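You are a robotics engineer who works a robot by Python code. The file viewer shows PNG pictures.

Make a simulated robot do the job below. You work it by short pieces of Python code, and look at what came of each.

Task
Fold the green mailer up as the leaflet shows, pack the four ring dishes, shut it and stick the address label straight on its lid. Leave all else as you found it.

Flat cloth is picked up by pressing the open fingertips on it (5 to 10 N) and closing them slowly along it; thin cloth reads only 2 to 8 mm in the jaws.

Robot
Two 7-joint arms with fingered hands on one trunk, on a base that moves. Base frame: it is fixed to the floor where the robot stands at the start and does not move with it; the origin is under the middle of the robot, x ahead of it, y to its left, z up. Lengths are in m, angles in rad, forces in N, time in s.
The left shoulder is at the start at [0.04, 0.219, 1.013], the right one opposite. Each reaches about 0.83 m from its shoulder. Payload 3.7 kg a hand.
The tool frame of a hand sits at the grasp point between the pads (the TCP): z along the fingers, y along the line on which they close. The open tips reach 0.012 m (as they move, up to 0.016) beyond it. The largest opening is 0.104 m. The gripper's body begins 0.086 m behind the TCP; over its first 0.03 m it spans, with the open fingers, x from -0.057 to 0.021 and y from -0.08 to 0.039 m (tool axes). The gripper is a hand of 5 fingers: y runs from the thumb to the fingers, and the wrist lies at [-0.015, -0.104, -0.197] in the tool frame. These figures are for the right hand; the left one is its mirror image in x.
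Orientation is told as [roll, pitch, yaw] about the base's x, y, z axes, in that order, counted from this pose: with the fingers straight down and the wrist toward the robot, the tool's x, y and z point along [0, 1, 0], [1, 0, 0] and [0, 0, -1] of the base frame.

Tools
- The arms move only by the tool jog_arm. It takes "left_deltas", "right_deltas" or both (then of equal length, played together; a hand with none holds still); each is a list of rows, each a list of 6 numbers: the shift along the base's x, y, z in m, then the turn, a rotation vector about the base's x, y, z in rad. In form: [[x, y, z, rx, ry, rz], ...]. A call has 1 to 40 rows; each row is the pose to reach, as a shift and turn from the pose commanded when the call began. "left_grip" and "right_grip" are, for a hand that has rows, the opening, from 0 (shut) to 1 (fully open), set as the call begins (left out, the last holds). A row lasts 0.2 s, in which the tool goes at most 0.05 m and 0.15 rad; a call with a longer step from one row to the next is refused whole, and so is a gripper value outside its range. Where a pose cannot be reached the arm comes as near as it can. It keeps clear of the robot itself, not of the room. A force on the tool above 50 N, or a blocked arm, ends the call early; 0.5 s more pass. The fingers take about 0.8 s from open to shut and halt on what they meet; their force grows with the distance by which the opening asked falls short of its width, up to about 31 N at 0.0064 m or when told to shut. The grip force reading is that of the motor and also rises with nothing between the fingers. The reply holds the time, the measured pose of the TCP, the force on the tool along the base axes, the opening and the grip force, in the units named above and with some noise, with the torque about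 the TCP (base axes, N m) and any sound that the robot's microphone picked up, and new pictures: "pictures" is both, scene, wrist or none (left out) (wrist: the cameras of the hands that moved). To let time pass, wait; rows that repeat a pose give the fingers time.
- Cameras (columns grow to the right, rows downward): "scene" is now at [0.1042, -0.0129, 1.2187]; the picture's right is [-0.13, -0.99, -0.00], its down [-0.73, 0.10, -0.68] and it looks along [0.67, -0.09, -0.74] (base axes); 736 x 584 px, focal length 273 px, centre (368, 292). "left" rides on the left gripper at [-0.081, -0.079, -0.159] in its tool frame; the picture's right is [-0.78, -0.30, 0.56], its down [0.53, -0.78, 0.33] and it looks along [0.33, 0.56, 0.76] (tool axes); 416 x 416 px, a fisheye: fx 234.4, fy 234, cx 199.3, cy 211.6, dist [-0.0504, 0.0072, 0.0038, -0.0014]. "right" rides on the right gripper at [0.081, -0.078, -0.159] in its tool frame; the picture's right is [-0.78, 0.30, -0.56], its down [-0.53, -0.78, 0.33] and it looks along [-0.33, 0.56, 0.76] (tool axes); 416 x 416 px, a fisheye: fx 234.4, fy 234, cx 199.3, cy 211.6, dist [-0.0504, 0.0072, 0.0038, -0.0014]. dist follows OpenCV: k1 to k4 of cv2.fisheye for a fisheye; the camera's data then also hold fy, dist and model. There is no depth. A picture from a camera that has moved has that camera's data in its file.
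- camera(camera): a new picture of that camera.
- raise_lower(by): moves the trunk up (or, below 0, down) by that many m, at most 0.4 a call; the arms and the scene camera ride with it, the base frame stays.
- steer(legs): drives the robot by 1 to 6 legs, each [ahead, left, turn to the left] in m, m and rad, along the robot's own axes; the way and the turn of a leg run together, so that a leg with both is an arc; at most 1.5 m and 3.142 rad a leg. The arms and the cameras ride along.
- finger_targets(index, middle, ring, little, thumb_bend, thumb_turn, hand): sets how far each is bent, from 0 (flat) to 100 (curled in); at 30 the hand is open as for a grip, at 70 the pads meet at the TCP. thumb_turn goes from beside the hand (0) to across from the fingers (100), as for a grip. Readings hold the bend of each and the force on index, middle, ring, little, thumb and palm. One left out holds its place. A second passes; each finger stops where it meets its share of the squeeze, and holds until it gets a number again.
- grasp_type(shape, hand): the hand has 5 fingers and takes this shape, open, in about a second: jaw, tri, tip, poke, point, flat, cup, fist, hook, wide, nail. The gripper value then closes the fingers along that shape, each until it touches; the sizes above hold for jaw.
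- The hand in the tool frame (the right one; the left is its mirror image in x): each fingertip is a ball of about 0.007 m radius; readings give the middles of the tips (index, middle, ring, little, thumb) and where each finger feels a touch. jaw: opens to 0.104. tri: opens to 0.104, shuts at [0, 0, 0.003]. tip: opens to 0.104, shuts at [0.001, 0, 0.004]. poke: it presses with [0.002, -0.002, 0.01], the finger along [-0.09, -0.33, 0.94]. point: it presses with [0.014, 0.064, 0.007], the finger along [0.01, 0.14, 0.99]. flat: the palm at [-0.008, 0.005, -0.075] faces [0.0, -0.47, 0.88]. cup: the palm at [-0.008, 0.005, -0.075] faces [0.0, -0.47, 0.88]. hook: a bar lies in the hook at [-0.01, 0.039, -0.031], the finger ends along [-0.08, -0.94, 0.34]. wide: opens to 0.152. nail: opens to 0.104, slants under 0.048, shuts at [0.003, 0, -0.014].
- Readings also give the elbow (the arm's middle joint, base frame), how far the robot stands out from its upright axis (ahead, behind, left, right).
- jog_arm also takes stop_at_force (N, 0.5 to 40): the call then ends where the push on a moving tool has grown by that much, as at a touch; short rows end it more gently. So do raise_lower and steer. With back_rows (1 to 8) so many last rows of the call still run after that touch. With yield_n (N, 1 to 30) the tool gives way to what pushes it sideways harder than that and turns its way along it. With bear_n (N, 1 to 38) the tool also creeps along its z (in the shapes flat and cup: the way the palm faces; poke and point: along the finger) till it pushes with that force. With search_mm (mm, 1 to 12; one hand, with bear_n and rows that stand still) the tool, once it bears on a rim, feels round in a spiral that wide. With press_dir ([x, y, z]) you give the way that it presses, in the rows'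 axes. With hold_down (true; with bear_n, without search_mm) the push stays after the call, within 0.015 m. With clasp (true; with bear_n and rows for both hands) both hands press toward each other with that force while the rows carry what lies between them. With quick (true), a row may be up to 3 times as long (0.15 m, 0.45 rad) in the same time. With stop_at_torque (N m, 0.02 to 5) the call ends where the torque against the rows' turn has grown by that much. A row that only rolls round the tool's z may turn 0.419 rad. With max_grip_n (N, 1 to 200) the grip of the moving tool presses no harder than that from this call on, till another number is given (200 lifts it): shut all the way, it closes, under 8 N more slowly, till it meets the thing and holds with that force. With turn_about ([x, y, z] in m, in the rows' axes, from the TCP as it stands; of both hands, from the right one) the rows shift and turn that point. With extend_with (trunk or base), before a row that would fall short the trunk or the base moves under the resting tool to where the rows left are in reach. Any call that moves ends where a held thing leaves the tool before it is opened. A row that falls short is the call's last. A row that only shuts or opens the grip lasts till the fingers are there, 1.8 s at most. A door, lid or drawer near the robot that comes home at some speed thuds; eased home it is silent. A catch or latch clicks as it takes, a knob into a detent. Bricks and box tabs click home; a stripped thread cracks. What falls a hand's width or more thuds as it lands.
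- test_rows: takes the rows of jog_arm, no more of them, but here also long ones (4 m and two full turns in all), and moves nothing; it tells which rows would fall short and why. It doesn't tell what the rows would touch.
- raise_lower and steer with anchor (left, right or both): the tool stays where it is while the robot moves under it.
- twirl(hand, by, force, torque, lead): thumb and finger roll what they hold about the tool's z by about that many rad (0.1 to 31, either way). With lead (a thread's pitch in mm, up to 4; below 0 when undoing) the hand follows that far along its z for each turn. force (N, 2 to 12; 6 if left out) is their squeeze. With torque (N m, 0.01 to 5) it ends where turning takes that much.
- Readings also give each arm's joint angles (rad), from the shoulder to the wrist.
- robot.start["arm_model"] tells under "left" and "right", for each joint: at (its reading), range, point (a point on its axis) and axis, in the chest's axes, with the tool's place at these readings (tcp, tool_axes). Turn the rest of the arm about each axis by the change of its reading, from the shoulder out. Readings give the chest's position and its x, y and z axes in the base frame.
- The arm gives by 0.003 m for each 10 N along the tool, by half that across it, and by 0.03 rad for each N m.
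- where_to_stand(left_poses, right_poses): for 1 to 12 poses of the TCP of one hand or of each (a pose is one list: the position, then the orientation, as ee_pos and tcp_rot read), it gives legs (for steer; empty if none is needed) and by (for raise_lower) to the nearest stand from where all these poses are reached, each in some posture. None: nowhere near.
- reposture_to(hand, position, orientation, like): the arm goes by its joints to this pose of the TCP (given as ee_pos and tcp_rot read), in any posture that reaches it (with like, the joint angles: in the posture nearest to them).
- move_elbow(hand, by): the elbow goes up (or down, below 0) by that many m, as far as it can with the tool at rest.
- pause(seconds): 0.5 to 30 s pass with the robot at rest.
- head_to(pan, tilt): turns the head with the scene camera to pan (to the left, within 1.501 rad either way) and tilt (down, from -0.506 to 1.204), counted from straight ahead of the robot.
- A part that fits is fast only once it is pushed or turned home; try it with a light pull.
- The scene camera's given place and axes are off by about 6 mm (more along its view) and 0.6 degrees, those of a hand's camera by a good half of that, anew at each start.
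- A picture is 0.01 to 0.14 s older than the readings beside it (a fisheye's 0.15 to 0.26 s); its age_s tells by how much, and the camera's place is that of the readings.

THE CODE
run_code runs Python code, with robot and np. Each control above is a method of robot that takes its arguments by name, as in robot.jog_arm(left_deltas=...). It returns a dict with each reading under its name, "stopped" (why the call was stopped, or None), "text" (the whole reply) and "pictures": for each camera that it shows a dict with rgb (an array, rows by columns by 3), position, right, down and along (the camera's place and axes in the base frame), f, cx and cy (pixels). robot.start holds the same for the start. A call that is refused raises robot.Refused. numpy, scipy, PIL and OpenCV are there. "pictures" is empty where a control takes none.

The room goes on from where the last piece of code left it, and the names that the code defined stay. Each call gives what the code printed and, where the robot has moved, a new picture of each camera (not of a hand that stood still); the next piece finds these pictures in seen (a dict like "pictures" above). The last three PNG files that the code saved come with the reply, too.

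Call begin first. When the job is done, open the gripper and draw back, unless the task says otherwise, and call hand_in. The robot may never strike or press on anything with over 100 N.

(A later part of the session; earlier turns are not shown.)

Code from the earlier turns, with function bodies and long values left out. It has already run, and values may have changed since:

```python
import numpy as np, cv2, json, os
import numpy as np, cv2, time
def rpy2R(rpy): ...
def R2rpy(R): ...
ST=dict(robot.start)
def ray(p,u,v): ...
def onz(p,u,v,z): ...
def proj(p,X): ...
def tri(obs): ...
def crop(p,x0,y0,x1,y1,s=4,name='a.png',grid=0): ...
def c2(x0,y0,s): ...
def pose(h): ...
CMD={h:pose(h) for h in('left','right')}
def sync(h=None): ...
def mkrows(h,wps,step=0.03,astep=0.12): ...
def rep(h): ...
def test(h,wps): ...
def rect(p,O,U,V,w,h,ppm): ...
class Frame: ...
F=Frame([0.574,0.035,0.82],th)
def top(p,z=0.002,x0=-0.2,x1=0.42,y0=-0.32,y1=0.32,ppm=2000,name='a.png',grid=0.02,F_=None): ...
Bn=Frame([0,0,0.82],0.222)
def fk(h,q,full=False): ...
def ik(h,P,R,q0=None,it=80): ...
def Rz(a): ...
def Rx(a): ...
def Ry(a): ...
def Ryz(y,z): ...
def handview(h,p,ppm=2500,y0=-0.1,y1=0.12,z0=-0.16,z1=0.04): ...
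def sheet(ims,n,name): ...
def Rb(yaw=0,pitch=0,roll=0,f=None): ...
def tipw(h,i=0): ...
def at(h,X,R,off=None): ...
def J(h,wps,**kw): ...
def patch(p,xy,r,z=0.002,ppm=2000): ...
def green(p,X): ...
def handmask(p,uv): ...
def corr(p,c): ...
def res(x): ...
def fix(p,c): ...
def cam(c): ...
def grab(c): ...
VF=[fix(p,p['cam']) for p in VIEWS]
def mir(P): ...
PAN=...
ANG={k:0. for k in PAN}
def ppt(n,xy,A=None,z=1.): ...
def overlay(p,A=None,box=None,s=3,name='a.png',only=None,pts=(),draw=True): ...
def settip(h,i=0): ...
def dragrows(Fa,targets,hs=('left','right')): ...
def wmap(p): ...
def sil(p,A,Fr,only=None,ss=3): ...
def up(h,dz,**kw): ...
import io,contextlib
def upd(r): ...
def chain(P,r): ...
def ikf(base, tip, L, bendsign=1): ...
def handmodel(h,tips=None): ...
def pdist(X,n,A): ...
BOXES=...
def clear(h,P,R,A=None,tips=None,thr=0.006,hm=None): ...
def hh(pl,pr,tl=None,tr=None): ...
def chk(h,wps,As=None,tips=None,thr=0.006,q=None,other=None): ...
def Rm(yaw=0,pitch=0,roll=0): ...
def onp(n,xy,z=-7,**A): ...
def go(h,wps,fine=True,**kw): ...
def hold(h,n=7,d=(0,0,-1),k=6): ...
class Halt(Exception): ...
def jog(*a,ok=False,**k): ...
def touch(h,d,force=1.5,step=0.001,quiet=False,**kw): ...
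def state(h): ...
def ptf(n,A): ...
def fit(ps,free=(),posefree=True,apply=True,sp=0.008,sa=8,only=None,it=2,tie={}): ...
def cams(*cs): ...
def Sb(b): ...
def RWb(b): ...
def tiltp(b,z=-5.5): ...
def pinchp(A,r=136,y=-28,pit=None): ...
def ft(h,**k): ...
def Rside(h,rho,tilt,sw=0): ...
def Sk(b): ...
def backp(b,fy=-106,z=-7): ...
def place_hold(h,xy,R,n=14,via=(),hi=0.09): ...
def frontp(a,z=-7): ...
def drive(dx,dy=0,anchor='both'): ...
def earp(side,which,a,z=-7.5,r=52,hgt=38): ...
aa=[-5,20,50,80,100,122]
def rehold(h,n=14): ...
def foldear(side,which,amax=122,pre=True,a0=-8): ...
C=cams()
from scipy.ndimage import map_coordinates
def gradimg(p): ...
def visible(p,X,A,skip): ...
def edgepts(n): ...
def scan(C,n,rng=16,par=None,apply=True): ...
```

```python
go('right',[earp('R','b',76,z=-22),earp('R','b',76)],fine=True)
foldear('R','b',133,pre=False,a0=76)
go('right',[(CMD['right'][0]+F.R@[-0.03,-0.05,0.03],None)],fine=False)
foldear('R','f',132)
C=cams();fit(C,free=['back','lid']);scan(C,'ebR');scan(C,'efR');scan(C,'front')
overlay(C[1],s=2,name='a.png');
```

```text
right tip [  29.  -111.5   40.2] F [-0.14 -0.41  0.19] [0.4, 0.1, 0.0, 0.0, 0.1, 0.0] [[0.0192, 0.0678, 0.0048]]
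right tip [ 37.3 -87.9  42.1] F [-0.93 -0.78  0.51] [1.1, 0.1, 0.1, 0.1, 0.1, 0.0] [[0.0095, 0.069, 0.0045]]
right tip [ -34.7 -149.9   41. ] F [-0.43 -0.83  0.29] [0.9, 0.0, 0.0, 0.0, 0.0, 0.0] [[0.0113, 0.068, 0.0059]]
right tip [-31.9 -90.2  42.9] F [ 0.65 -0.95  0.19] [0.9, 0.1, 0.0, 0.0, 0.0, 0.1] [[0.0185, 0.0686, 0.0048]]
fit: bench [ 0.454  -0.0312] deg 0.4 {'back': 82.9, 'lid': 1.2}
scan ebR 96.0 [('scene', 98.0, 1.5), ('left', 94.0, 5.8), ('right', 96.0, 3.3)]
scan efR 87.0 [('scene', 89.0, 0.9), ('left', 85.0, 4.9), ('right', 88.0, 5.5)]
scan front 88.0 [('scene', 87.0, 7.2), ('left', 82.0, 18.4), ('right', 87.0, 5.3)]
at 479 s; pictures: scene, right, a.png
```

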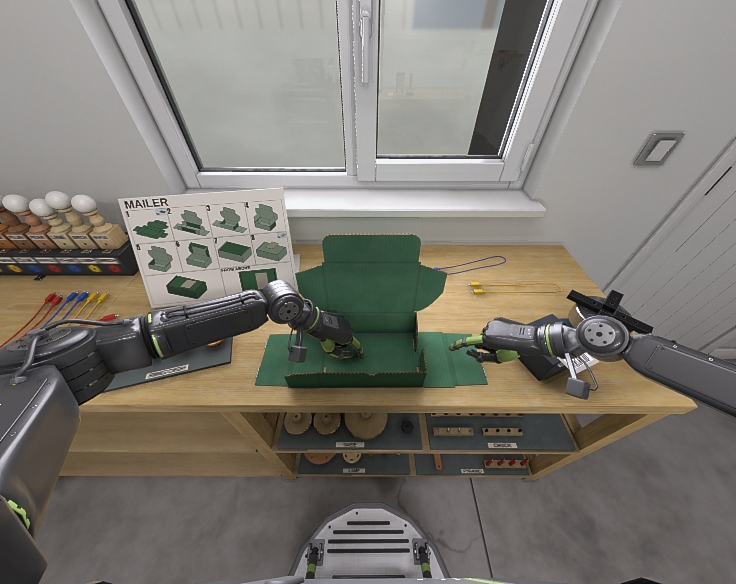

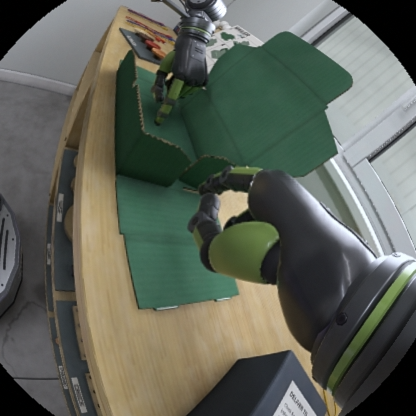

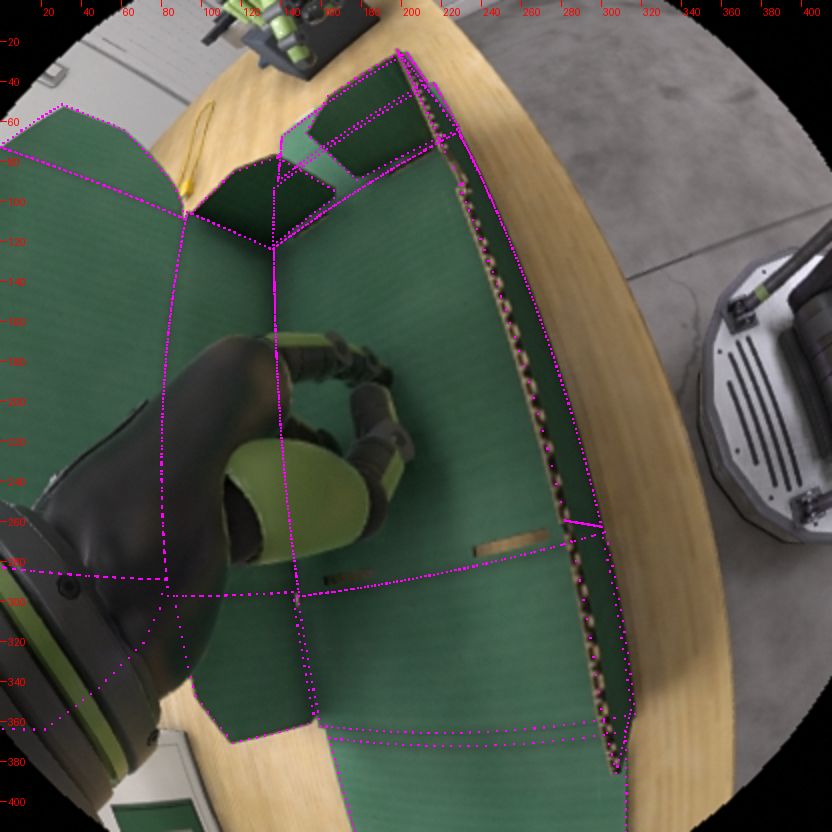

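```python
upd(robot.pause(seconds=30))
C=cams();fit(C,free=['back','lid'])
sync('left');up('left',0.10)
go('left',[at('left',F.w([-0.03,0.2,0.16]),Rm(-1.1,-0.2))],fine=False)
settip('left');settip('right')
RHr=Rm(1.2,0.3,-0.1)
for xy in((-0.005,0.0),(-0.005,0.02)):
    holdR=at('right',F.w([*xy,0.009]),RHr)
    chk('right',[at('right',F.w([*xy,0.11]),RHr),holdR],thr=0.015)
    chk('left',[earp('L','b',a) for a in (0,60,130)],[{'ebL':a} for a in (0,60,130)],other=holdR,thr=0.008)
```

```text
fit: bench [ 0.4538 -0.0313] deg 0.5 {'back': 82.8, 'lid': 1.3}
0 ok [ 1.3  0.6 -1.4  1.8  1.3 -1.3 -0. ] {} 
1 ok [ 1.2  0.5 -1.5  1.7  1.1 -1.1 -0.1] {'index/base': 0, 'index/bench': 2} 
0 ok [ 1.1  0.5 -1.2  0.6  2.2 -1.3 -1.7] {'index/ebL': -2} (0.172, 'index', 'index')
1 ok [ 0.9  0.9 -1.2  1.3  2.1 -0.8 -1.3] {'index/ebL': 1} (0.134, 'index', 'index')
2 ok [ 1.1  0.9 -1.6  1.7  1.3 -0.3 -0.2] {'index/ebL': 1} (0.076, 'index', 'index')
0 ok [ 1.3  0.5 -1.4  1.8  1.3 -1.3 -0. ] {} 
1 ok [ 1.2  0.5 -1.5  1.6  1.1 -1.1 -0.1] {'index/base': 0, 'index/bench': 2} 
0 ok [ 1.1  0.5 -1.2  0.6  2.2 -1.3 -1.7] {'index/ebL': -2} (0.155, 'index', 'index')
1 ok [ 0.9  0.9 -1.2  1.3  2.1 -0.8 -1.3] {'index/ebL': 1} (0.115, 'index', 'index')
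2 ok [ 1.1  0.9 -1.6  1.7  1.3 -0.3 -0.2] {'index/ebL': 1} (0.059, 'index', 'index')
at 513 s; pictures: scene, left
```

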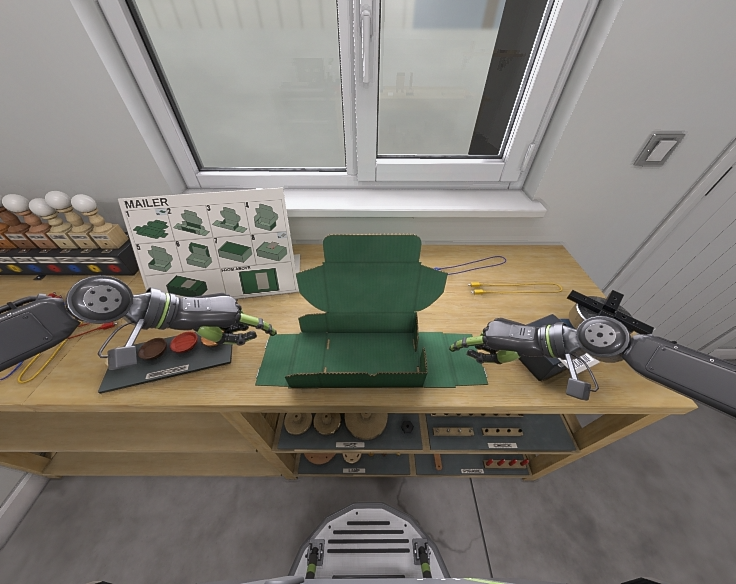

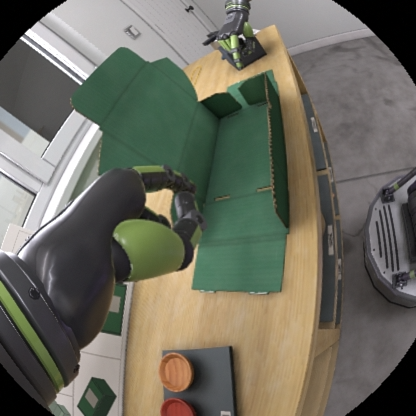

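```python
place_hold('right',(-0.005,0.0),RHr,hi=0.11,via=[at('right',F.w([-0.02,-0.16,0.13]),Rm(1.15,0.0))])
C=cams();fit(C,free=['back','lid'])
foldear('L','b',130)
go('left',[(CMD['left'][0]+F.R@[-0.03,0.05,0.03],None)],fine=False)
C=cams();fit(C,free=['back','lid']);scan(C,'ebL')
foldear('L','f',135)
C=cams();fit(C,free=['back','lid']);scan(C,'ebL');scan(C,'efL');scan(C,'front')
overlay(C[2],s=2,name='a.png');
```

```text
right hold [-0.3  4.4 12.4] [-0.3, -3.4, 11.9] [12.5, 0.0, 0.0, 0.0, 0.0, 0.0]
fit: bench [ 0.4546 -0.0305] deg 0.4 {'back': 82.5, 'lid': 2.1}
left tip [ 42.4 145.8  46.3] F [ 0.53  0.96 -0.08] [0.8, 0.1, 0.1, 0.0, 0.0, 0.1] [[-0.0188, 0.0683, 0.0051]]
left tip [38.5 92.2 45.7] F [-0.65  1.31 -0.05] [1.2, 0.0, 0.1, 0.0, 0.0, 0.0] [[-0.0099, 0.0688, 0.0054]]
fit: bench [ 0.4549 -0.0303] deg 0.2 {'back': 84.1, 'lid': 1.7}
scan ebL 90.0 [('scene', 90.0, 1.7), ('left', 91.0, 4.1), ('right', 87.0, 7.2)]
left tip [-35.5 145.3  41.6] F [-0.75  0.63  0.01] [0.7, 0.1, 0.0, 0.0, 0.0, 0.0] [[-0.0102, 0.0678, 0.0052]]
left tip [-34.5  82.1  40.3] F [0.4  0.55 0.45] [1.0, 0.0, 0.0, 0.0, 0.0, 0.0] [[-0.0184, 0.0679, 0.0047]]
fit: bench [ 0.4547 -0.0303] deg 0.3 {'back': 84.2, 'lid': 1.5}
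scan ebL 90.0 [('scene', 90.0, 1.6), ('left', 90.0, 3.2), ('right', 88.0, 7.1)]
scan efL 91.0 [('scene', 92.0, 1.6), ('left', 91.0, 5.4), ('right', 90.0, 7.8)]
scan front 86.0 [('scene', 84.0, 6.6), ('left', 85.0, 6.5), ('right', 79.0, 23.7)]
at 558 s; pictures: scene, right, left, a.png
```

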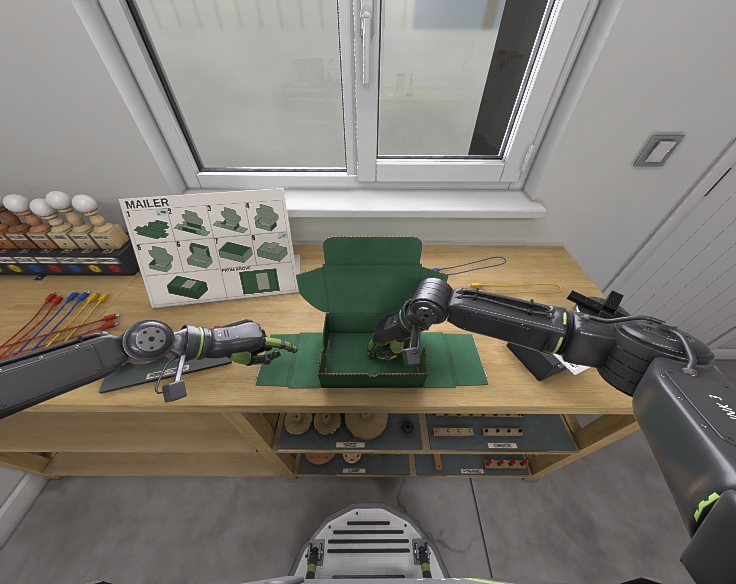

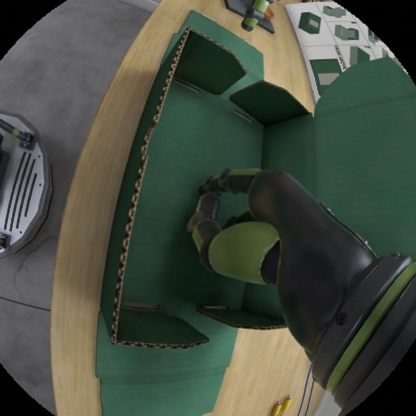

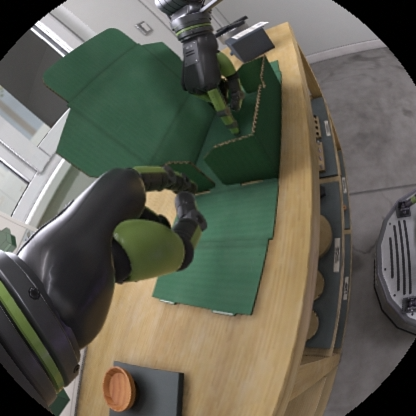

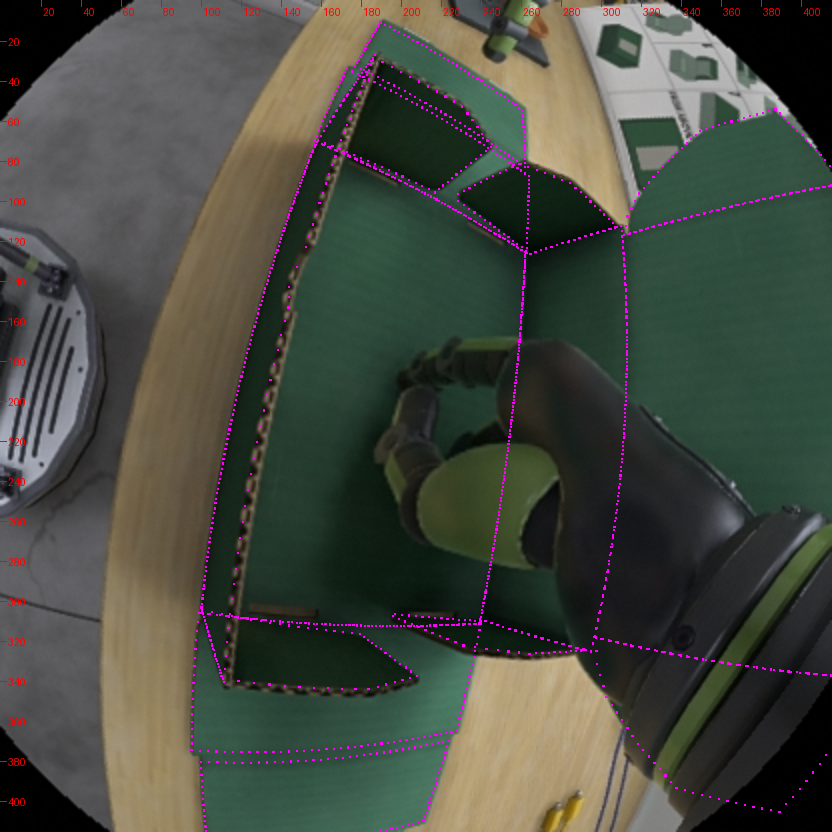

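```python
sync('right');up('right',0.11)
go('right',[at('right',F.w([-0.01,-0.2,0.14]),Rm(0.9,-0.1))],fine=False)
drive(-0.07)
C=cams();fit(C,free=['back','lid'])
settip('left');settip('right')
RL=Rm(-0.6,-0.15);RR=Rm(0.6,-0.15)
for h,s,R in(('left',1,RL),('right',-1,RR)):
    w=[at(h,F.w([0.075,s*0.225,0.09]),R),at(h,F.w([0.086,s*0.215,0.015]),R)]
    chk(h,w,thr=0.01)
    go(h,w);touch(h,[0,0,-0.014])
O0=F.O.copy();th0=F.th;O1=Bn.w([0.385,-0.028,0]);th1=Bn.th
W=dragrows(F,[(O0+(O1-O0)*k/18,th0+(th1-th0)*k/18) for k in range(0,19)])
r=jog(L=W['left'],R=W['right'],bear_n=1.5,press_dir=[0,0,-1],quiet=True)
F.set(O1+Bn.R@[0.006,0,0],th1)
jog(L=[(CMD['left'][0]+Bn.R@[0.004,0.01,0.04],None),(CMD['left'][0]+Bn.R@[-0.03,0.03,0.12],None)],R=[(CMD['right'][0]+Bn.R@[0.004,-0.01,0.04],None),(CMD['right'][0]+Bn.R@[-0.03,-0.03,0.12],None)],quiet=True)
C=cams();fit(C,free=['back','lid'])
overlay(C[0],box=(200,180,540,440),s=3);
```

```text
drive None [-0.0831 -0.0226] 0.228
fit: bench [ 0.4549 -0.0302] deg 0.3 {'back': 84.0, 'lid': 1.2}
0 ok [ 1.3  1.  -1.7  1.5  1.5 -0.5 -0.1] {} 
1 ok [ 1.2  0.9 -1.7  1.3  1.6 -0.3 -0.3] {'index/bench': 8} 
STOP stopped in row 10 (left hand): the force on the tool changed by as much as was asked 
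left tip [ 85.1 216.5   5.6] [[-0.0143, 0.0624, 0.0048], None, None, None, None] [1.0, 0.1, 0.1, 0.0, 0.0, 0.0] [-0.8, 0.0, 0.0]
0 ok [ 1.1  1.  -1.3  1.5  1.5 -0.6 -0.2] {} 
1 ok [ 1.   0.9 -1.3  1.3  1.5 -0.5 -0.4] {'index/bench': 8, 'palm/printer': 5, 'wrist/printer': 9} 
STOP stopped in row 13 (right hand): the force on the tool changed by as much as was asked 
right tip [  84.9 -213.4    5.8] [[0.0138, 0.0621, 0.0066], None, None, None, None] [0.9, 0.1, 0.0, 0.1, 0.0, 0.0] [0.4, 0.2, 1.0]
fit: bench [ 0.3867 -0.0293] deg -0.0 {'back': 82.5, 'lid': 3.0}
at 583 s; pictures: scene, right, left, a.png
```

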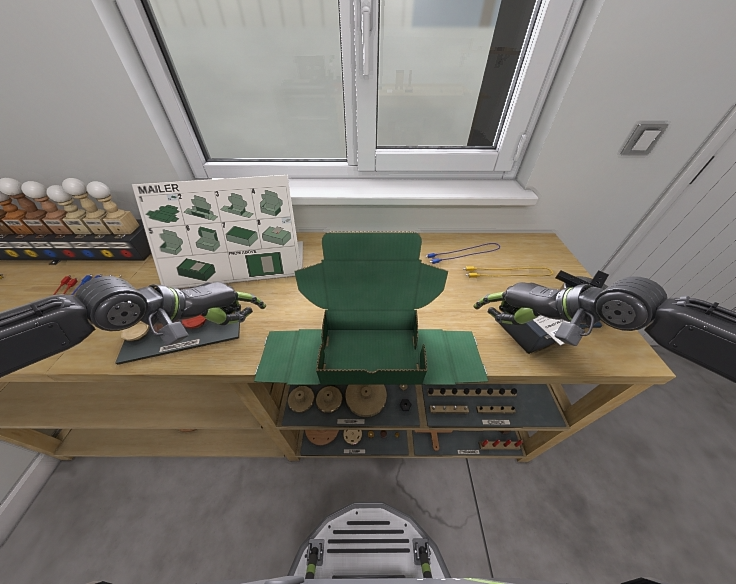

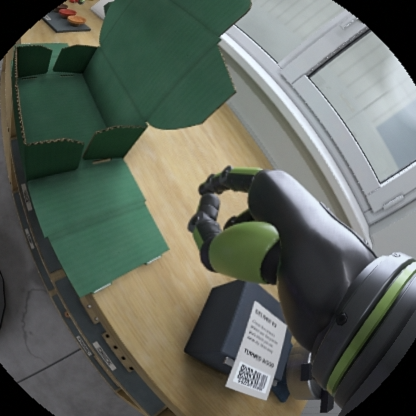

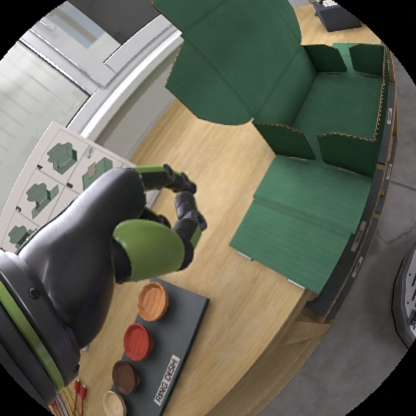

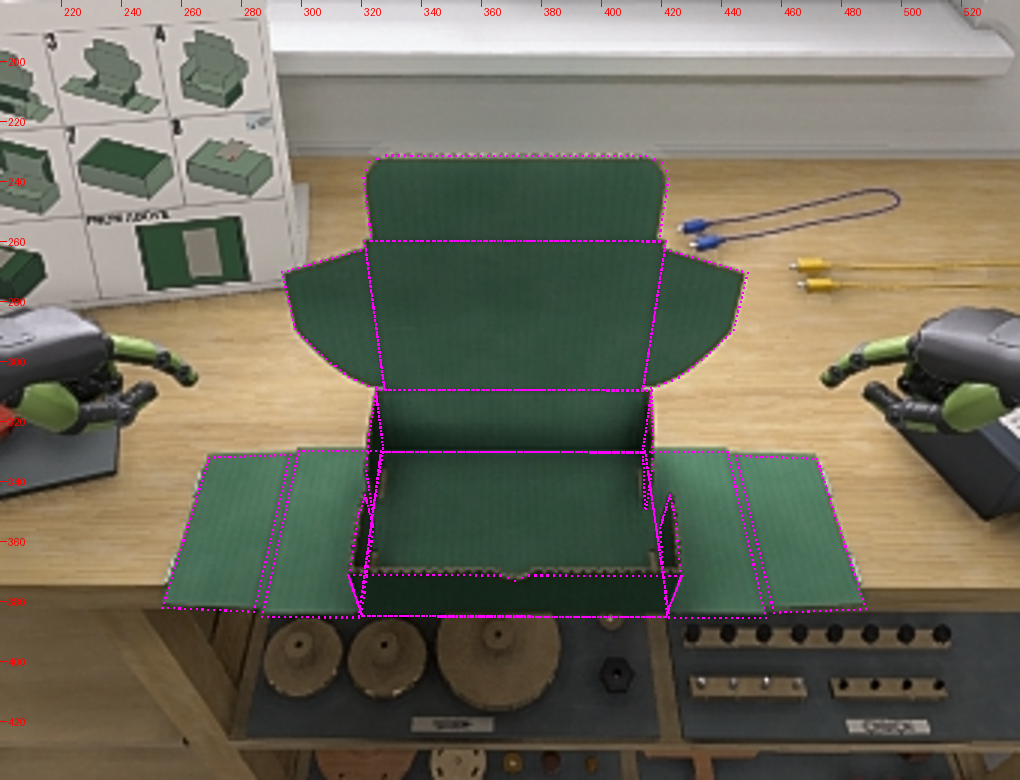

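```python
a=crop(VF[2],130,300,290,416,5,'t.png',20);b=crop(VF[4],150,280,310,396,5,'t.png',20);c=crop(C[2],170,275,330,391,5,'t.png',20);d=crop(VF[5],530,250,690,366,5,'t.png',20)
os.remove('t.png');sheet([a,b,c,d],2,'a.png');Cp=C
```

```text
at 583 s; pictures: a.png
```

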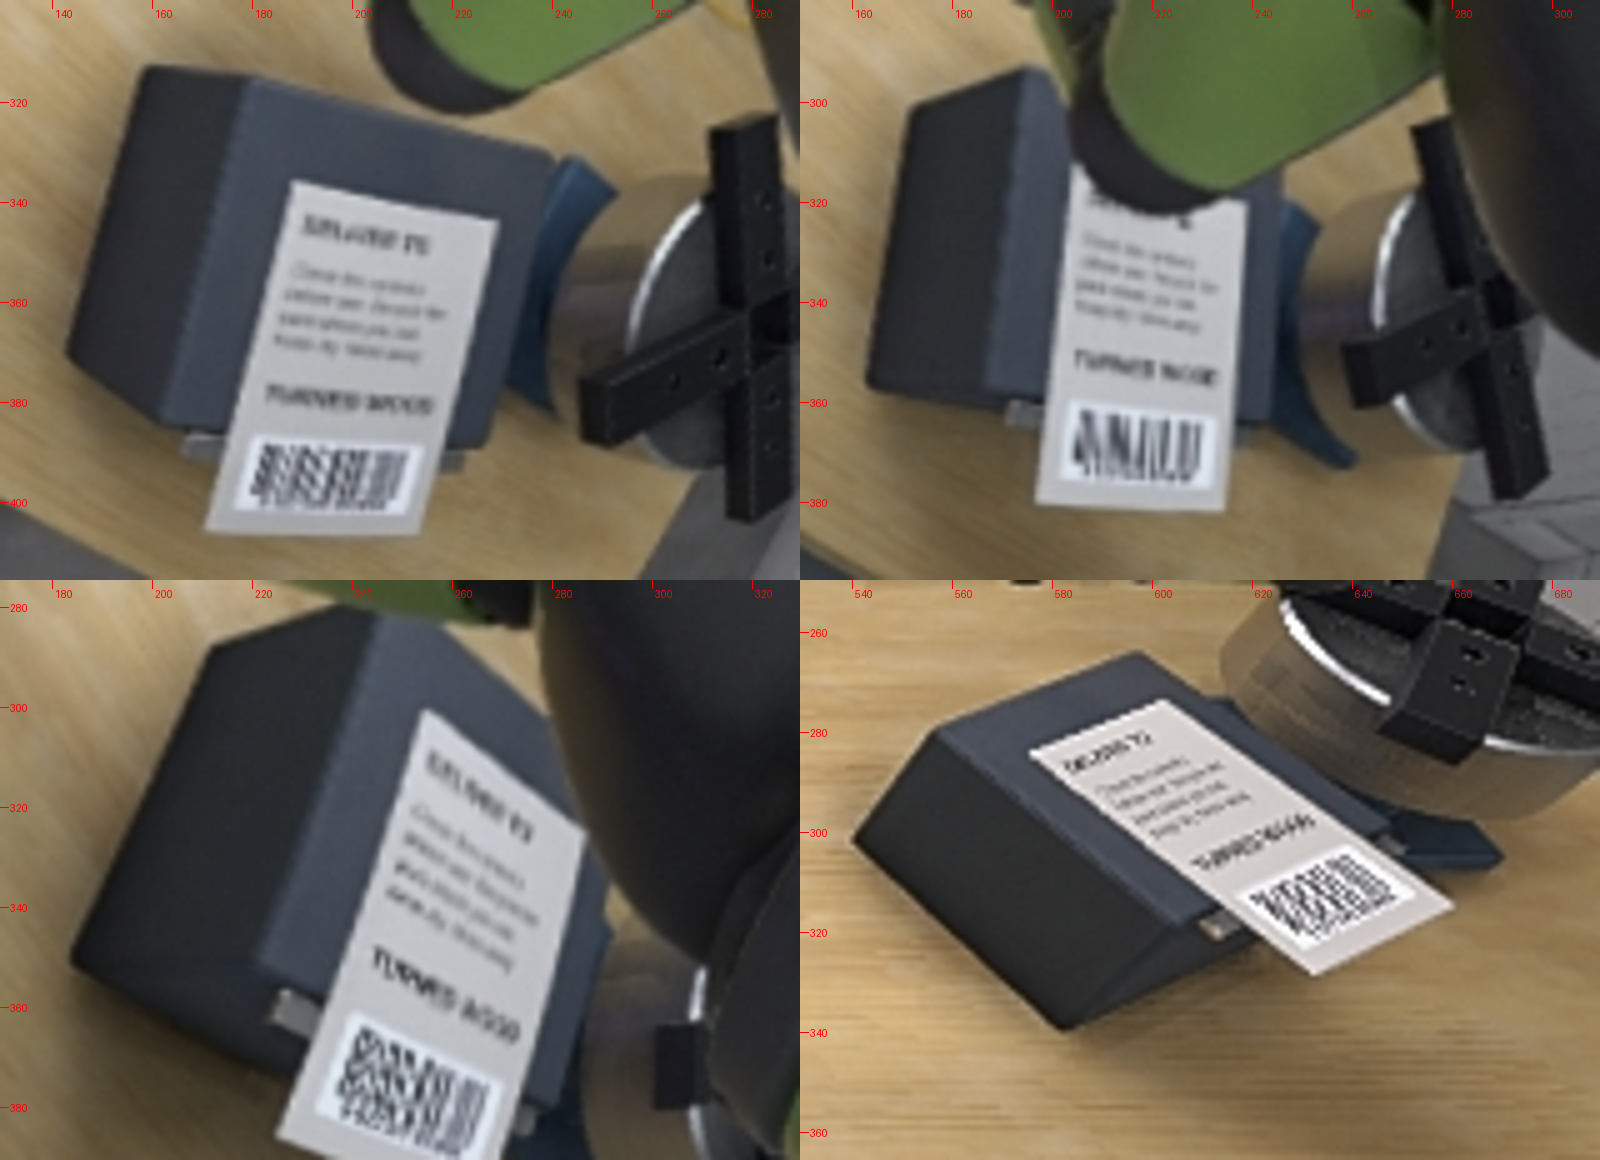

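```python
vs=[(VF[2],c2(130,300,5),(0,0)),(VF[4],c2(150,280,5),(800,0)),(Cp[2],c2(170,275,5),(0,580)),(VF[5],c2(530,250,5),(800,580))]
def tv(*pp):
    o=[(v[0],*v[1](q[0]-v[2][0],q[1]-v[2][1])) for v,q in zip(vs,pp) if q]
    X,e=tri(o);return X,np.abs(e).max()
LB={}
for k,pp in dict(lBL=[(292,180),None,(423,708),(1029,751)],lBR=[(500,221),(1248,203),(588,831),(1163,699)],lFL=[(205,532),(1035,502),(275,1136),(1313,976)],lFR=[(418,535),(1225,512),None,(1456,906)],
  tBL=[(246,73),(1030,64),None,(936,730)],tFL=[(165,424),(988,396),(255,967),(1183,921)],tFR=[(487,449),(1270,419),(560,1100),(1390,826)],tBR=[(556,153),None,None,(1137,650)],bBL=[(143,65),(912,108),(211,648),(851,841)],bFL=[(65,353),(865,386),(70,962),(1064,1032)],
  chuck=[(580,378),(1340,346),None,None]).items():
    X,e=tv(*pp);LB[k]=X;print(k,Bn.l(X),e)
print(np.linalg.norm(LB['lBL']-LB['lFL']),np.linalg.norm(LB['lBL']-LB['lBR']),np.linalg.norm(LB['lFL']-LB['lFR']))
```

```text
lBL [ 0.4734 -0.4067  0.0769] 0.8
lBR [ 0.5037 -0.4772  0.0773] 0.4
lFL [ 0.3688 -0.4523  0.0765] 0.4
lFR [ 0.3985 -0.5219  0.0767] 0.2
tBL [ 0.4894 -0.3779  0.0742] 0.9
tFL [ 0.3914 -0.4207  0.0754] 1.0
tFR [ 0.4363 -0.5229  0.0788] 0.8
tBR [ 0.5358 -0.4852  0.0748] 0.0
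bBL [ 0.4897 -0.3789  0.002 ] 0.7
bFL [ 0.3917 -0.4203  0.0032] 0.7
chuck [ 0.4719 -0.5336  0.0889] 0.2
0.11412921164928898 0.07670650278084469 0.07575792984301569
at 583 s; pictures: none, as the robot has not moved
```

```python
BOXES['printer']=([0.365,-0.53,0],[0.54,-0.375,0.08]);BOXES['stand']=([0.45,-0.75,0],[0.68,-0.52,0.10])
drive(-0.05)
C=cams();fit(C,free=['back','lid'])
def sidep(side,a,z=-7.5):
    h='right' if side=='R' else 'left';s=-1 if side=='R' else 1;n='side'+side
    x=np.interp(a,[10,45],[-65,-35]);yaw=np.interp(a,[10,70],[0.25,0.9]);pit=np.interp(a,[10,70],[-0.75,-0.45])
    return at(h,onp(n,(x,s*177),z=z,**{n:a}),Rm(-s*yaw,pit))
def sidepre(side):
    h='right' if side=='R' else 'left';s=-1 if side=='R' else 1
    R=Rm(-s*0.25,-0.75)
    return [at(h,F.w([-0.06,s*0.2,0.10]),Rm(-s*0.5,-0.4)),at(h,F.w([-0.1,s*0.18,0.02]),Rm(-s*0.3,-0.65)),at(h,F.w([-0.1,s*0.177,-0.025]),R),at(h,F.w([-0.066,s*0.177,-0.025]),R)]
settip('left');settip('right')
RHr=Rm(1.2,0.25,-0.1);holdR=at('right',F.w([-0.015,0.03,0.009]),RHr)
chk('right',[at('right',F.w([-0.015,0.03,0.11]),RHr),holdR],thr=0.012)
chk('left',sidepre('L'),thr=0.012)
aa=[-15,0,15,30,50,70,92]
chk('left',[sidep('L',a) for a in aa],[{'sideL':max(a,0)} for a in aa],other=holdR,thr=0.008)
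test('left',sidepre('L')+[sidep('L',a) for a in aa])
```

```text
drive None [-0.1363 -0.0243] 0.227
fit: bench [ 0.3867 -0.0293] deg 0.0 {'back': 82.3, 'lid': 2.7}
0 ok [ 1.3  0.4 -1.3  1.6  1.3 -1.3 -0.1] {} 
1 ok [ 1.1  0.4 -1.4  1.5  1.2 -1.1 -0.2] {'index/base': 0, 'index/bench': 2} 
0 ok [ 0.6  1.4 -1.2  2.2 -0.  -0.4  1.2] {} 
1 ok [-0.1  1.  -1.   2.  -1.2 -0.7  2. ] {} 
2 ok [-0.1  0.9 -1.   1.8 -1.6 -0.7  2.2] {} 
3 ok [-0.   0.8 -1.   1.7 -1.5 -0.7  2.2] {'index/sideL': 3, 'index/stripL': 8, 'index/bench': 8} 
0 ok [-0.4  0.2 -0.1  1.7 -0.8  0.2  0.9] {'index/sideL': 1, 'index/bench': 7} (0.141, 'index', 'index')
1 ok [-0.4  0.3 -0.1  1.8 -0.8  0.1  1. ] {'index/sideL': -6, 'index/stripL': 2, 'index/bench': 7} (0.142, 'index', 'index')
2 ok [-0.4  0.5 -0.2  1.8 -0.7  0.   1.1] {'index/sideL': -6, 'index/stripL': -2, 'index/inL': 3, 'index/bench': 6} (0.138, 'index', 'index')
3 ok [-0.2  0.8 -0.4  1.9 -0.6 -0.1  1.2] {'index/sideL': -8, 'index/stripL': -7, 'index/inL': -5} (0.13, 'index', 'index')
4 ok [ 0.3  1.1 -0.9  1.8 -0.4  0.   1.3] {'index/sideL': -3, 'index/stripL': -4, 'index/inL': -5} (0.116, 'index', 'index')
5 ok [ 0.9  1.1 -1.5  1.7 -0.4  0.2  1.5] {'index/sideL': 0, 'index/stripL': 2, 'index/inL': 3} (0.099, 'index', 'index')
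6 ok [ 1.   1.1 -1.6  1.8 -0.4  0.1  1.5] {'index/efL': 2, 'index/sideL': 0, 'index/stripL': 6} (0.078, 'index', 'index')
every row is in reach
left fingertips at the last pose, as now bent (base frame): [[0.319, 0.171, 0.879], [0.266, 0.244, 0.901], [0.272, 0.259, 0.904], [0.278, 0.269, 0.907], [0.286, 0.192, 0.889]]
at 585 s; pictures: scene
```

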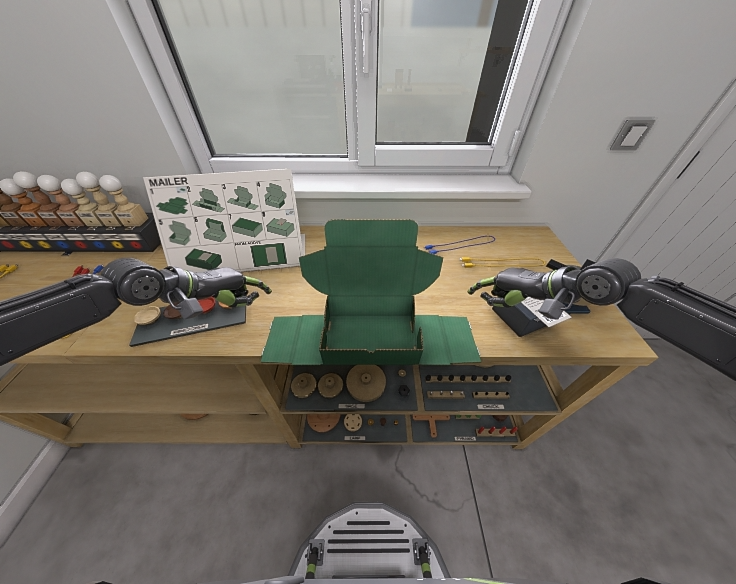

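```python
def liftside(side,amax=90):
    h='right' if side=='R' else 'left';s=-1 if side=='R' else 1
    settip(h);go(h,sidepre(side),step=0.02)
    for a0,a1 in((-15,15),(15,55),(55,amax)):
        J(h,[sidep(side,a) for a in np.linspace(a0,a1,14)],hold=3,quiet=True,stop_at_force=7);state(h)
        if ST[h+'_finger forces'][0]<0.3 and ST[h+'_contact_force'][2]>-0.5: raise Halt('lost')
    ANG['side'+side]=amax
place_hold('right',(-0.015,0.03),RHr,hi=0.11,via=[at('right',F.w([-0.015,-0.12,0.14]),Rm(1.1,0.1))])
liftside('L')
C=cams();fit(C,free=['sideL'])
overlay(C[2],s=2,name='a.png');
```

```text
right hold [-13.9  33.6  11.2] [-3.2, -4.4, 13.7] [14.2, 0.0, 0.0, 0.0, 0.0, 0.0]
left tip [-64.  174.9   8.2] F [-3.64 -0.2  -2.46] [3.8, 0.0, 0.0, 0.0, 0.0, 0.0] [[-0.0139, 0.068, -0.0132]]
left tip [-38.5 158.7  45. ] F [ 0.62  1.35 -0.85] [1.4, 0.0, 0.1, 0.0, 0.1, 0.0] [[-0.019, 0.0658, -0.0172]]
STOP stopped in row 16 (left hand): the force on the tool changed by as much as was asked 
Traceback (most recent call last):
  File "code65", line 10, in <module>
    liftside('L')
    ~~~~~~~~^^^^^
  File "code65", line 6, in liftside
    J(h,[sidep(side,a) for a in np.linspace(a0,a1,14)],hold=3,quiet=True,stop_at_force=7);state(h)
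    ~^^^^^^^^^^^^^^^^^^^^^^^^^^^^^^^^^^^^^^^^^^^^^^^^^^^^^^^^^^^^^^^^^^^^^^^^^^^^^^^^^^^^
  File "code16", line 15, in J
    return jog(**{'L' if h=='left' else 'R':wps},**({('lg' if h=='left' else 'rg'):g} if g is not None else {}),**kw)
  File "code29", line 8, in jog
    if short or (r['stopped'] and not ok): raise Halt(r['stopped'] or 'short')
                                           ^^^^^^^^^^^^^^^^^^^^^^^^^^^^^^^^^^^
Halt: stopped in row 16 (left hand): the force on the tool changed by as much as was asked; the commanded pose now lies on the row's line, as far along as the tool got
at 614 s; pictures: scene, right, left
```

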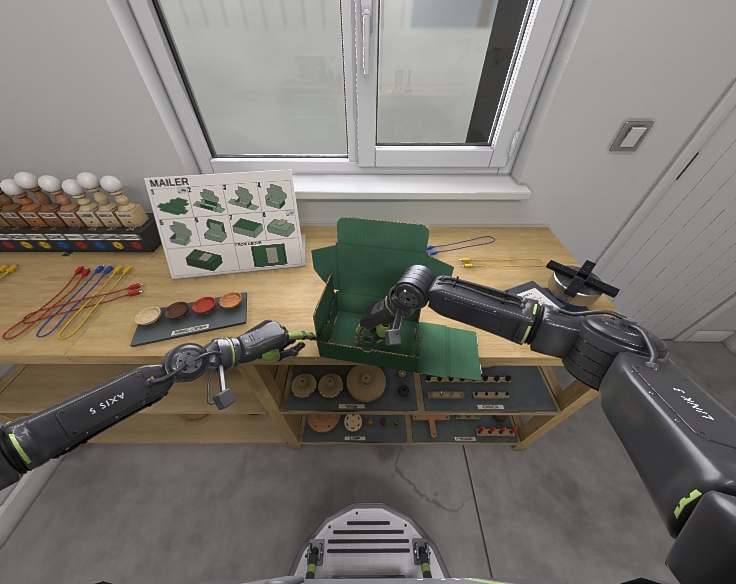

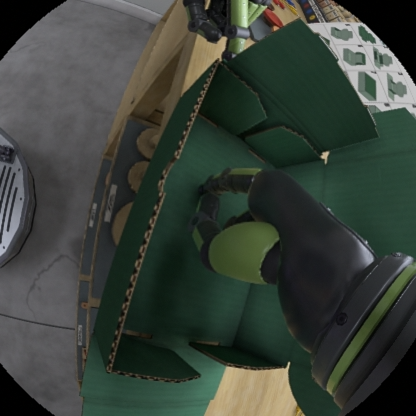

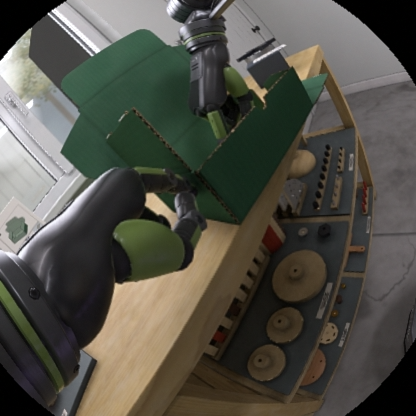

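```python
state('left');state('right')
ANG['sideL']=90
hp=tipw('right');hp[2]=F.O[2];F.set(hp+Rz(-0.12)@(F.O-hp),F.th-0.12)
C=cams();fit(C,free=['sideL','back'],it=3)
state('left');state('right')
overlay(C[0],box=(240,190,520,400),s=4);overlay(C[2],s=2,name='b.png');
```

```text
left tip [-33.9 132.5  59.3] F [-1.38  7.95  1.16] [4.4, 0.1, 0.0, 0.0, 0.1, 0.0] [[-0.0181, 0.0661, 0.0063]]
right tip [-8.5 30.6 12.3] F [ 3.29 -5.02 14.25] [14.3, 0.0, 0.0, 0.0, 0.0, 0.0] [[0.0183, 0.0676, 0.0048]]
fit: bench [ 0.3896 -0.0331] deg -10.6 {'sideL': 90.6, 'back': 82.6}
left tip [-63.4 126.7  60.7] F [-0.65  5.08 -1.82] [5.6, 0.0, 0.0, 0.0, 0.0, 0.1] [[-0.0187, 0.0665, 0.0061]]
right tip [-18.6  34.2  12. ] F [ 3.74 -3.92 13.41] [13.1, 0.0, 0.1, 0.0, 0.0, 0.0] [[0.0196, 0.0681, 0.0048]]
at 615 s; pictures: scene, right, a.png, b.png
```

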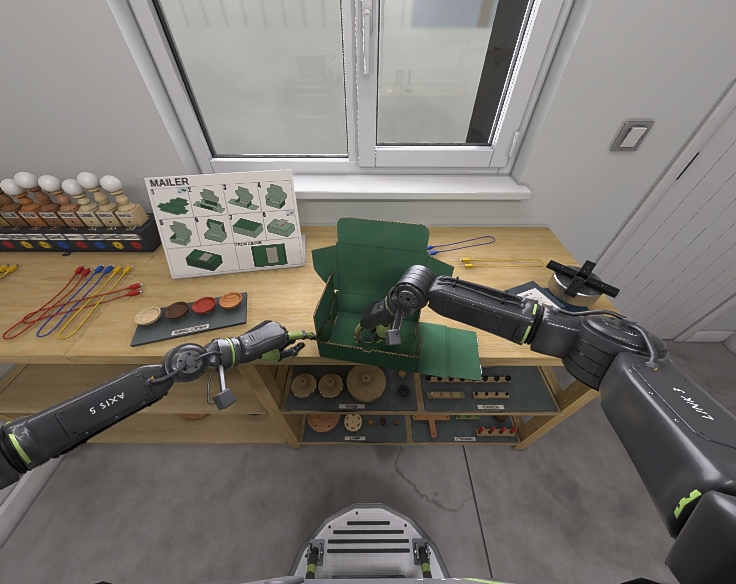

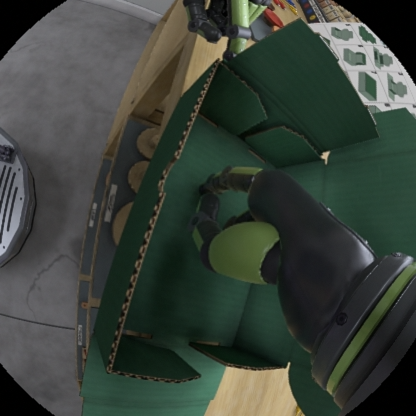

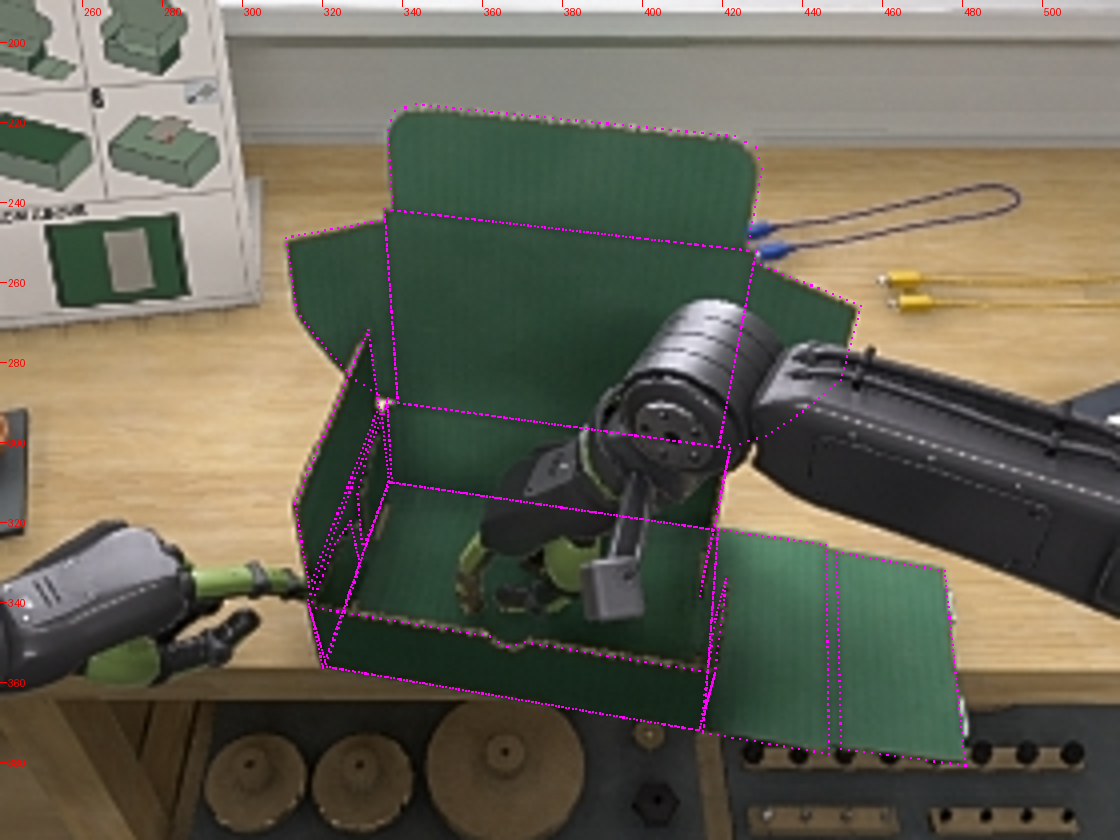

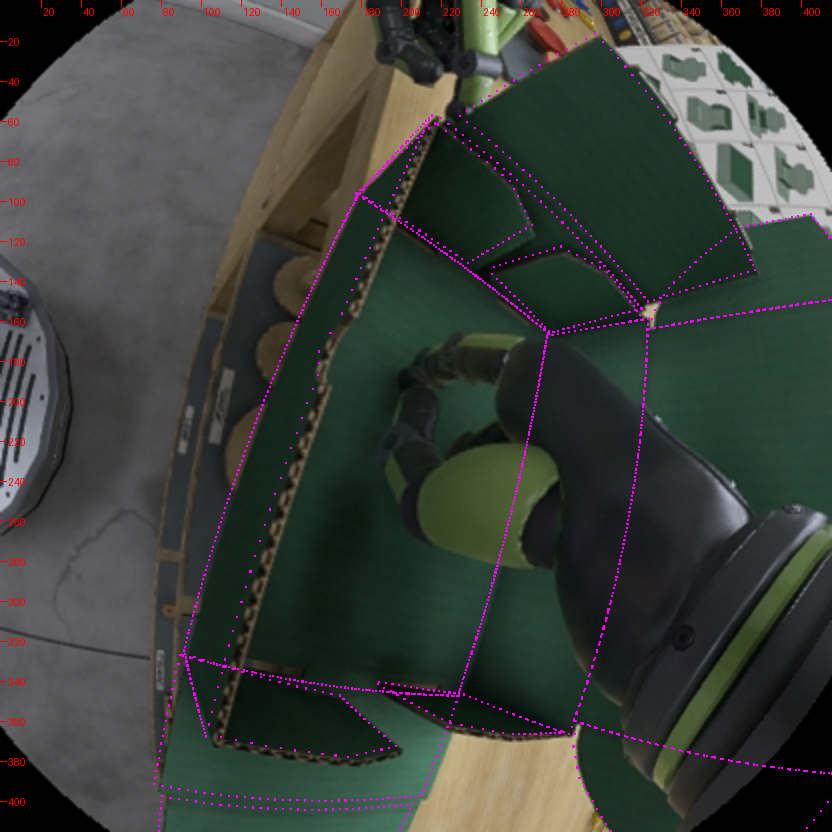

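```python
R=CMD['left'][1]
J('left',[at('left',onp('sideL',(-58,177),z=-7.5,sideL=a),R) for a in np.linspace(88,46,10)],hold=1,quiet=True);state('left')
go('left',[(CMD['left'][0]+F.R@[-0.04,0.02,0.0],None)],fine=False)
ANG['sideL']=56
C=cams();fit(C,free=['sideL','back']);scan(C,'front')
sync('right');up('right',0.11)
go('right',[at('right',F.w([-0.03,-0.2,0.14]),Rm(0.9,-0.1))],fine=False)
settip('left');settip('right')
for RHl in(Rm(-1.0,0.3,0.0),Rm(-0.7,0.3,0),Rm(-0.85,0.4,0.0)):
  for xy in((0.0,-0.04),):
    holdL=at('left',F.w([*xy,0.009]),RHl)
    chk('left',[at('left',F.w([*xy,0.11]),RHl),holdL],thr=0.015)
chk('right',sidepre('R'),thr=0.012)
chk('right',[sidep('R',a) for a in aa],[{'sideR':max(a,0)} for a in aa],other=holdL,thr=0.008);
```

```text
left tip [-58.3 164.   40.8] F [-0.4  -0.09 -0.3 ] [0.1, 0.0, 0.0, 0.0, 0.1, 0.1] []
fit: bench [ 0.3896 -0.0311] deg -10.7 {'sideL': 62.6, 'back': 82.9}
scan front 87.0 [('scene', 85.0, 6.3), ('left', 85.0, 5.4), ('right', 87.0, 17.7)]
0 ok [ 1.2  0.3 -1.1  1.4 -1.9  1.5  2.9] {} 
1 ok [ 1.   0.2 -1.2  1.2 -2.   1.3  2.8] {'index/base': 0, 'index/bench': 2} 
0 ok [ 0.8 -0.  -0.5  1.5 -2.6  1.9  3. ] {} 
1 ok [ 0.7 -0.  -0.6  1.4 -2.7  1.6  2.9] {'index/base': 0, 'index/bench': 2} 
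0 ok [ 1.   0.1 -0.8  1.3 -2.4  1.8  2.9] {} 
1 ok [ 0.9  0.1 -0.8  1.2 -2.4  1.6  2.9] {'index/base': 0, 'index/bench': 2} 
0 ok [ 0.4  1.4 -1.1  2.4 -0.3 -0.7  1.5] {} 
1 ok [ 0.   1.  -1.2  2.1 -1.1 -1.1  1.9] {} 
2 ok [-0.   0.8 -1.2  1.8 -1.4 -1.1  2.1] {} 
3 ok [ 0.1  0.8 -1.2  1.8 -1.3 -1.   2.1] {'index/sideR': 3, 'index/stripR': 7, 'index/inR': 12} 
0 ok [-0.2  0.6 -0.8  1.8 -1.5 -0.8  2. ] {'index/sideR': 0, 'index/stripR': 8} (0.137, 'index', 'index')
1 ok [-0.2  0.7 -0.8  1.8 -1.4 -0.8  1.9] {'index/sideR': -6, 'index/stripR': 2} (0.139, 'index', 'index')
2 ok [-0.2  0.7 -0.7  1.9 -1.3 -0.7  1.9] {'index/sideR': -6, 'index/stripR': -2, 'index/inR': 3} (0.136, 'index', 'index')
3 ok [-0.2  0.9 -0.7  2.  -1.1 -0.5  1.8] {'index/sideR': -8, 'index/stripR': -7, 'index/inR': -5} (0.126, 'index', 'index')
4 ok [ 0.1  1.1 -0.8  2.  -0.7 -0.3  1.6] {'index/sideR': -3, 'index/stripR': -4, 'index/inR': -6} (0.111, 'index', 'index')
5 ok [ 0.6  1.2 -1.3  2.  -0.3 -0.1  1.4] {'index/sideR': 0, 'index/stripR': 2, 'index/inR': 3} (0.096, 'index', 'index')
6 ok [ 0.7  1.2 -1.4  2.  -0.3 -0.2  1.4] {'index/efR': -1, 'index/sideR': 0, 'index/stripR': 6} (0.076, 'index', 'index')
at 624 s; pictures: scene, right, left
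```

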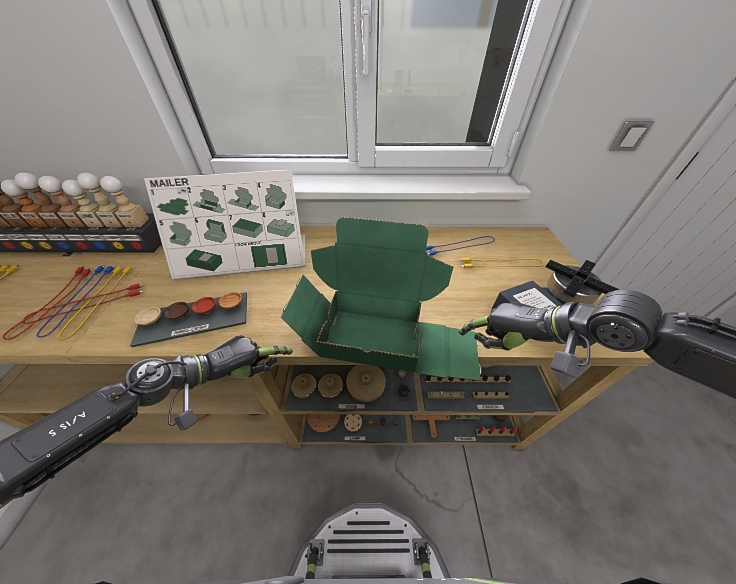

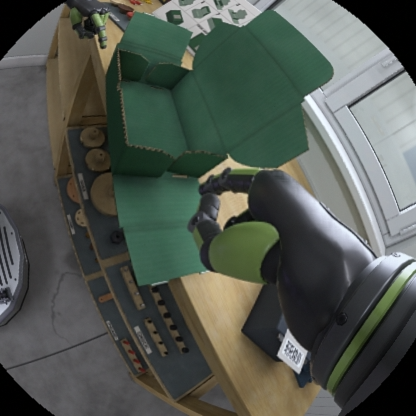

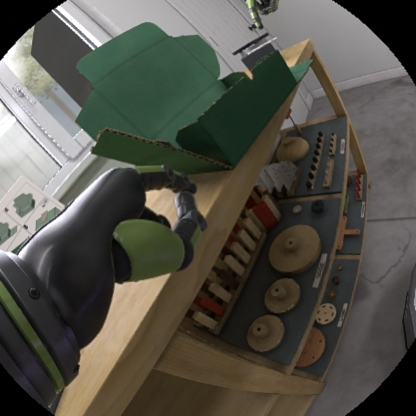

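```python
print(ST['left_joint angles'])
def repost(h,P,R,like):
    r=upd(robot.reposture_to(hand=h,position=[float(x) for x in P],orientation=[float(x) for x in R2rpy(R)],like=[float(x) for x in like]));sync(h);print('reposture',r['stopped'],ST[h+'_joint angles'])
go('left',[(CMD['left'][0]+F.R@[-0.02,0.03,0.08],None),at('left',F.w([-0.08,0.22,0.22]),Rm(-0.7,-0.3))],fine=False)
print(ST['left_joint angles'])
RHl=Rm(-0.95,0.25,0.0);holdL=at('left',F.w([0.0,-0.04,0.009]),RHl)
via=[at('left',F.w([-0.03,0.05,0.19]),Rm(-0.9,0.0))]
chk('left',via+[at('left',F.w([0,-0.04,0.11]),RHl),holdL],thr=0.015);
```

```text
[0.185, 1.084, -0.667, 1.71, -0.972, 0.431, 1.799]
[0.663, 1.337, -0.656, 1.906, -1.264, 0.812, 2.541]
0 ok [ 1.1  0.7 -0.9  1.8 -1.8  1.3  3. ] {} 
1 ok [ 1.1  0.3 -1.   1.4 -2.   1.5  3. ] {} 
2 ok [ 1.   0.3 -1.1  1.3 -2.1  1.3  2.9] {'index/base': 0, 'index/bench': 2}
at 626 s; pictures: scene, left
```

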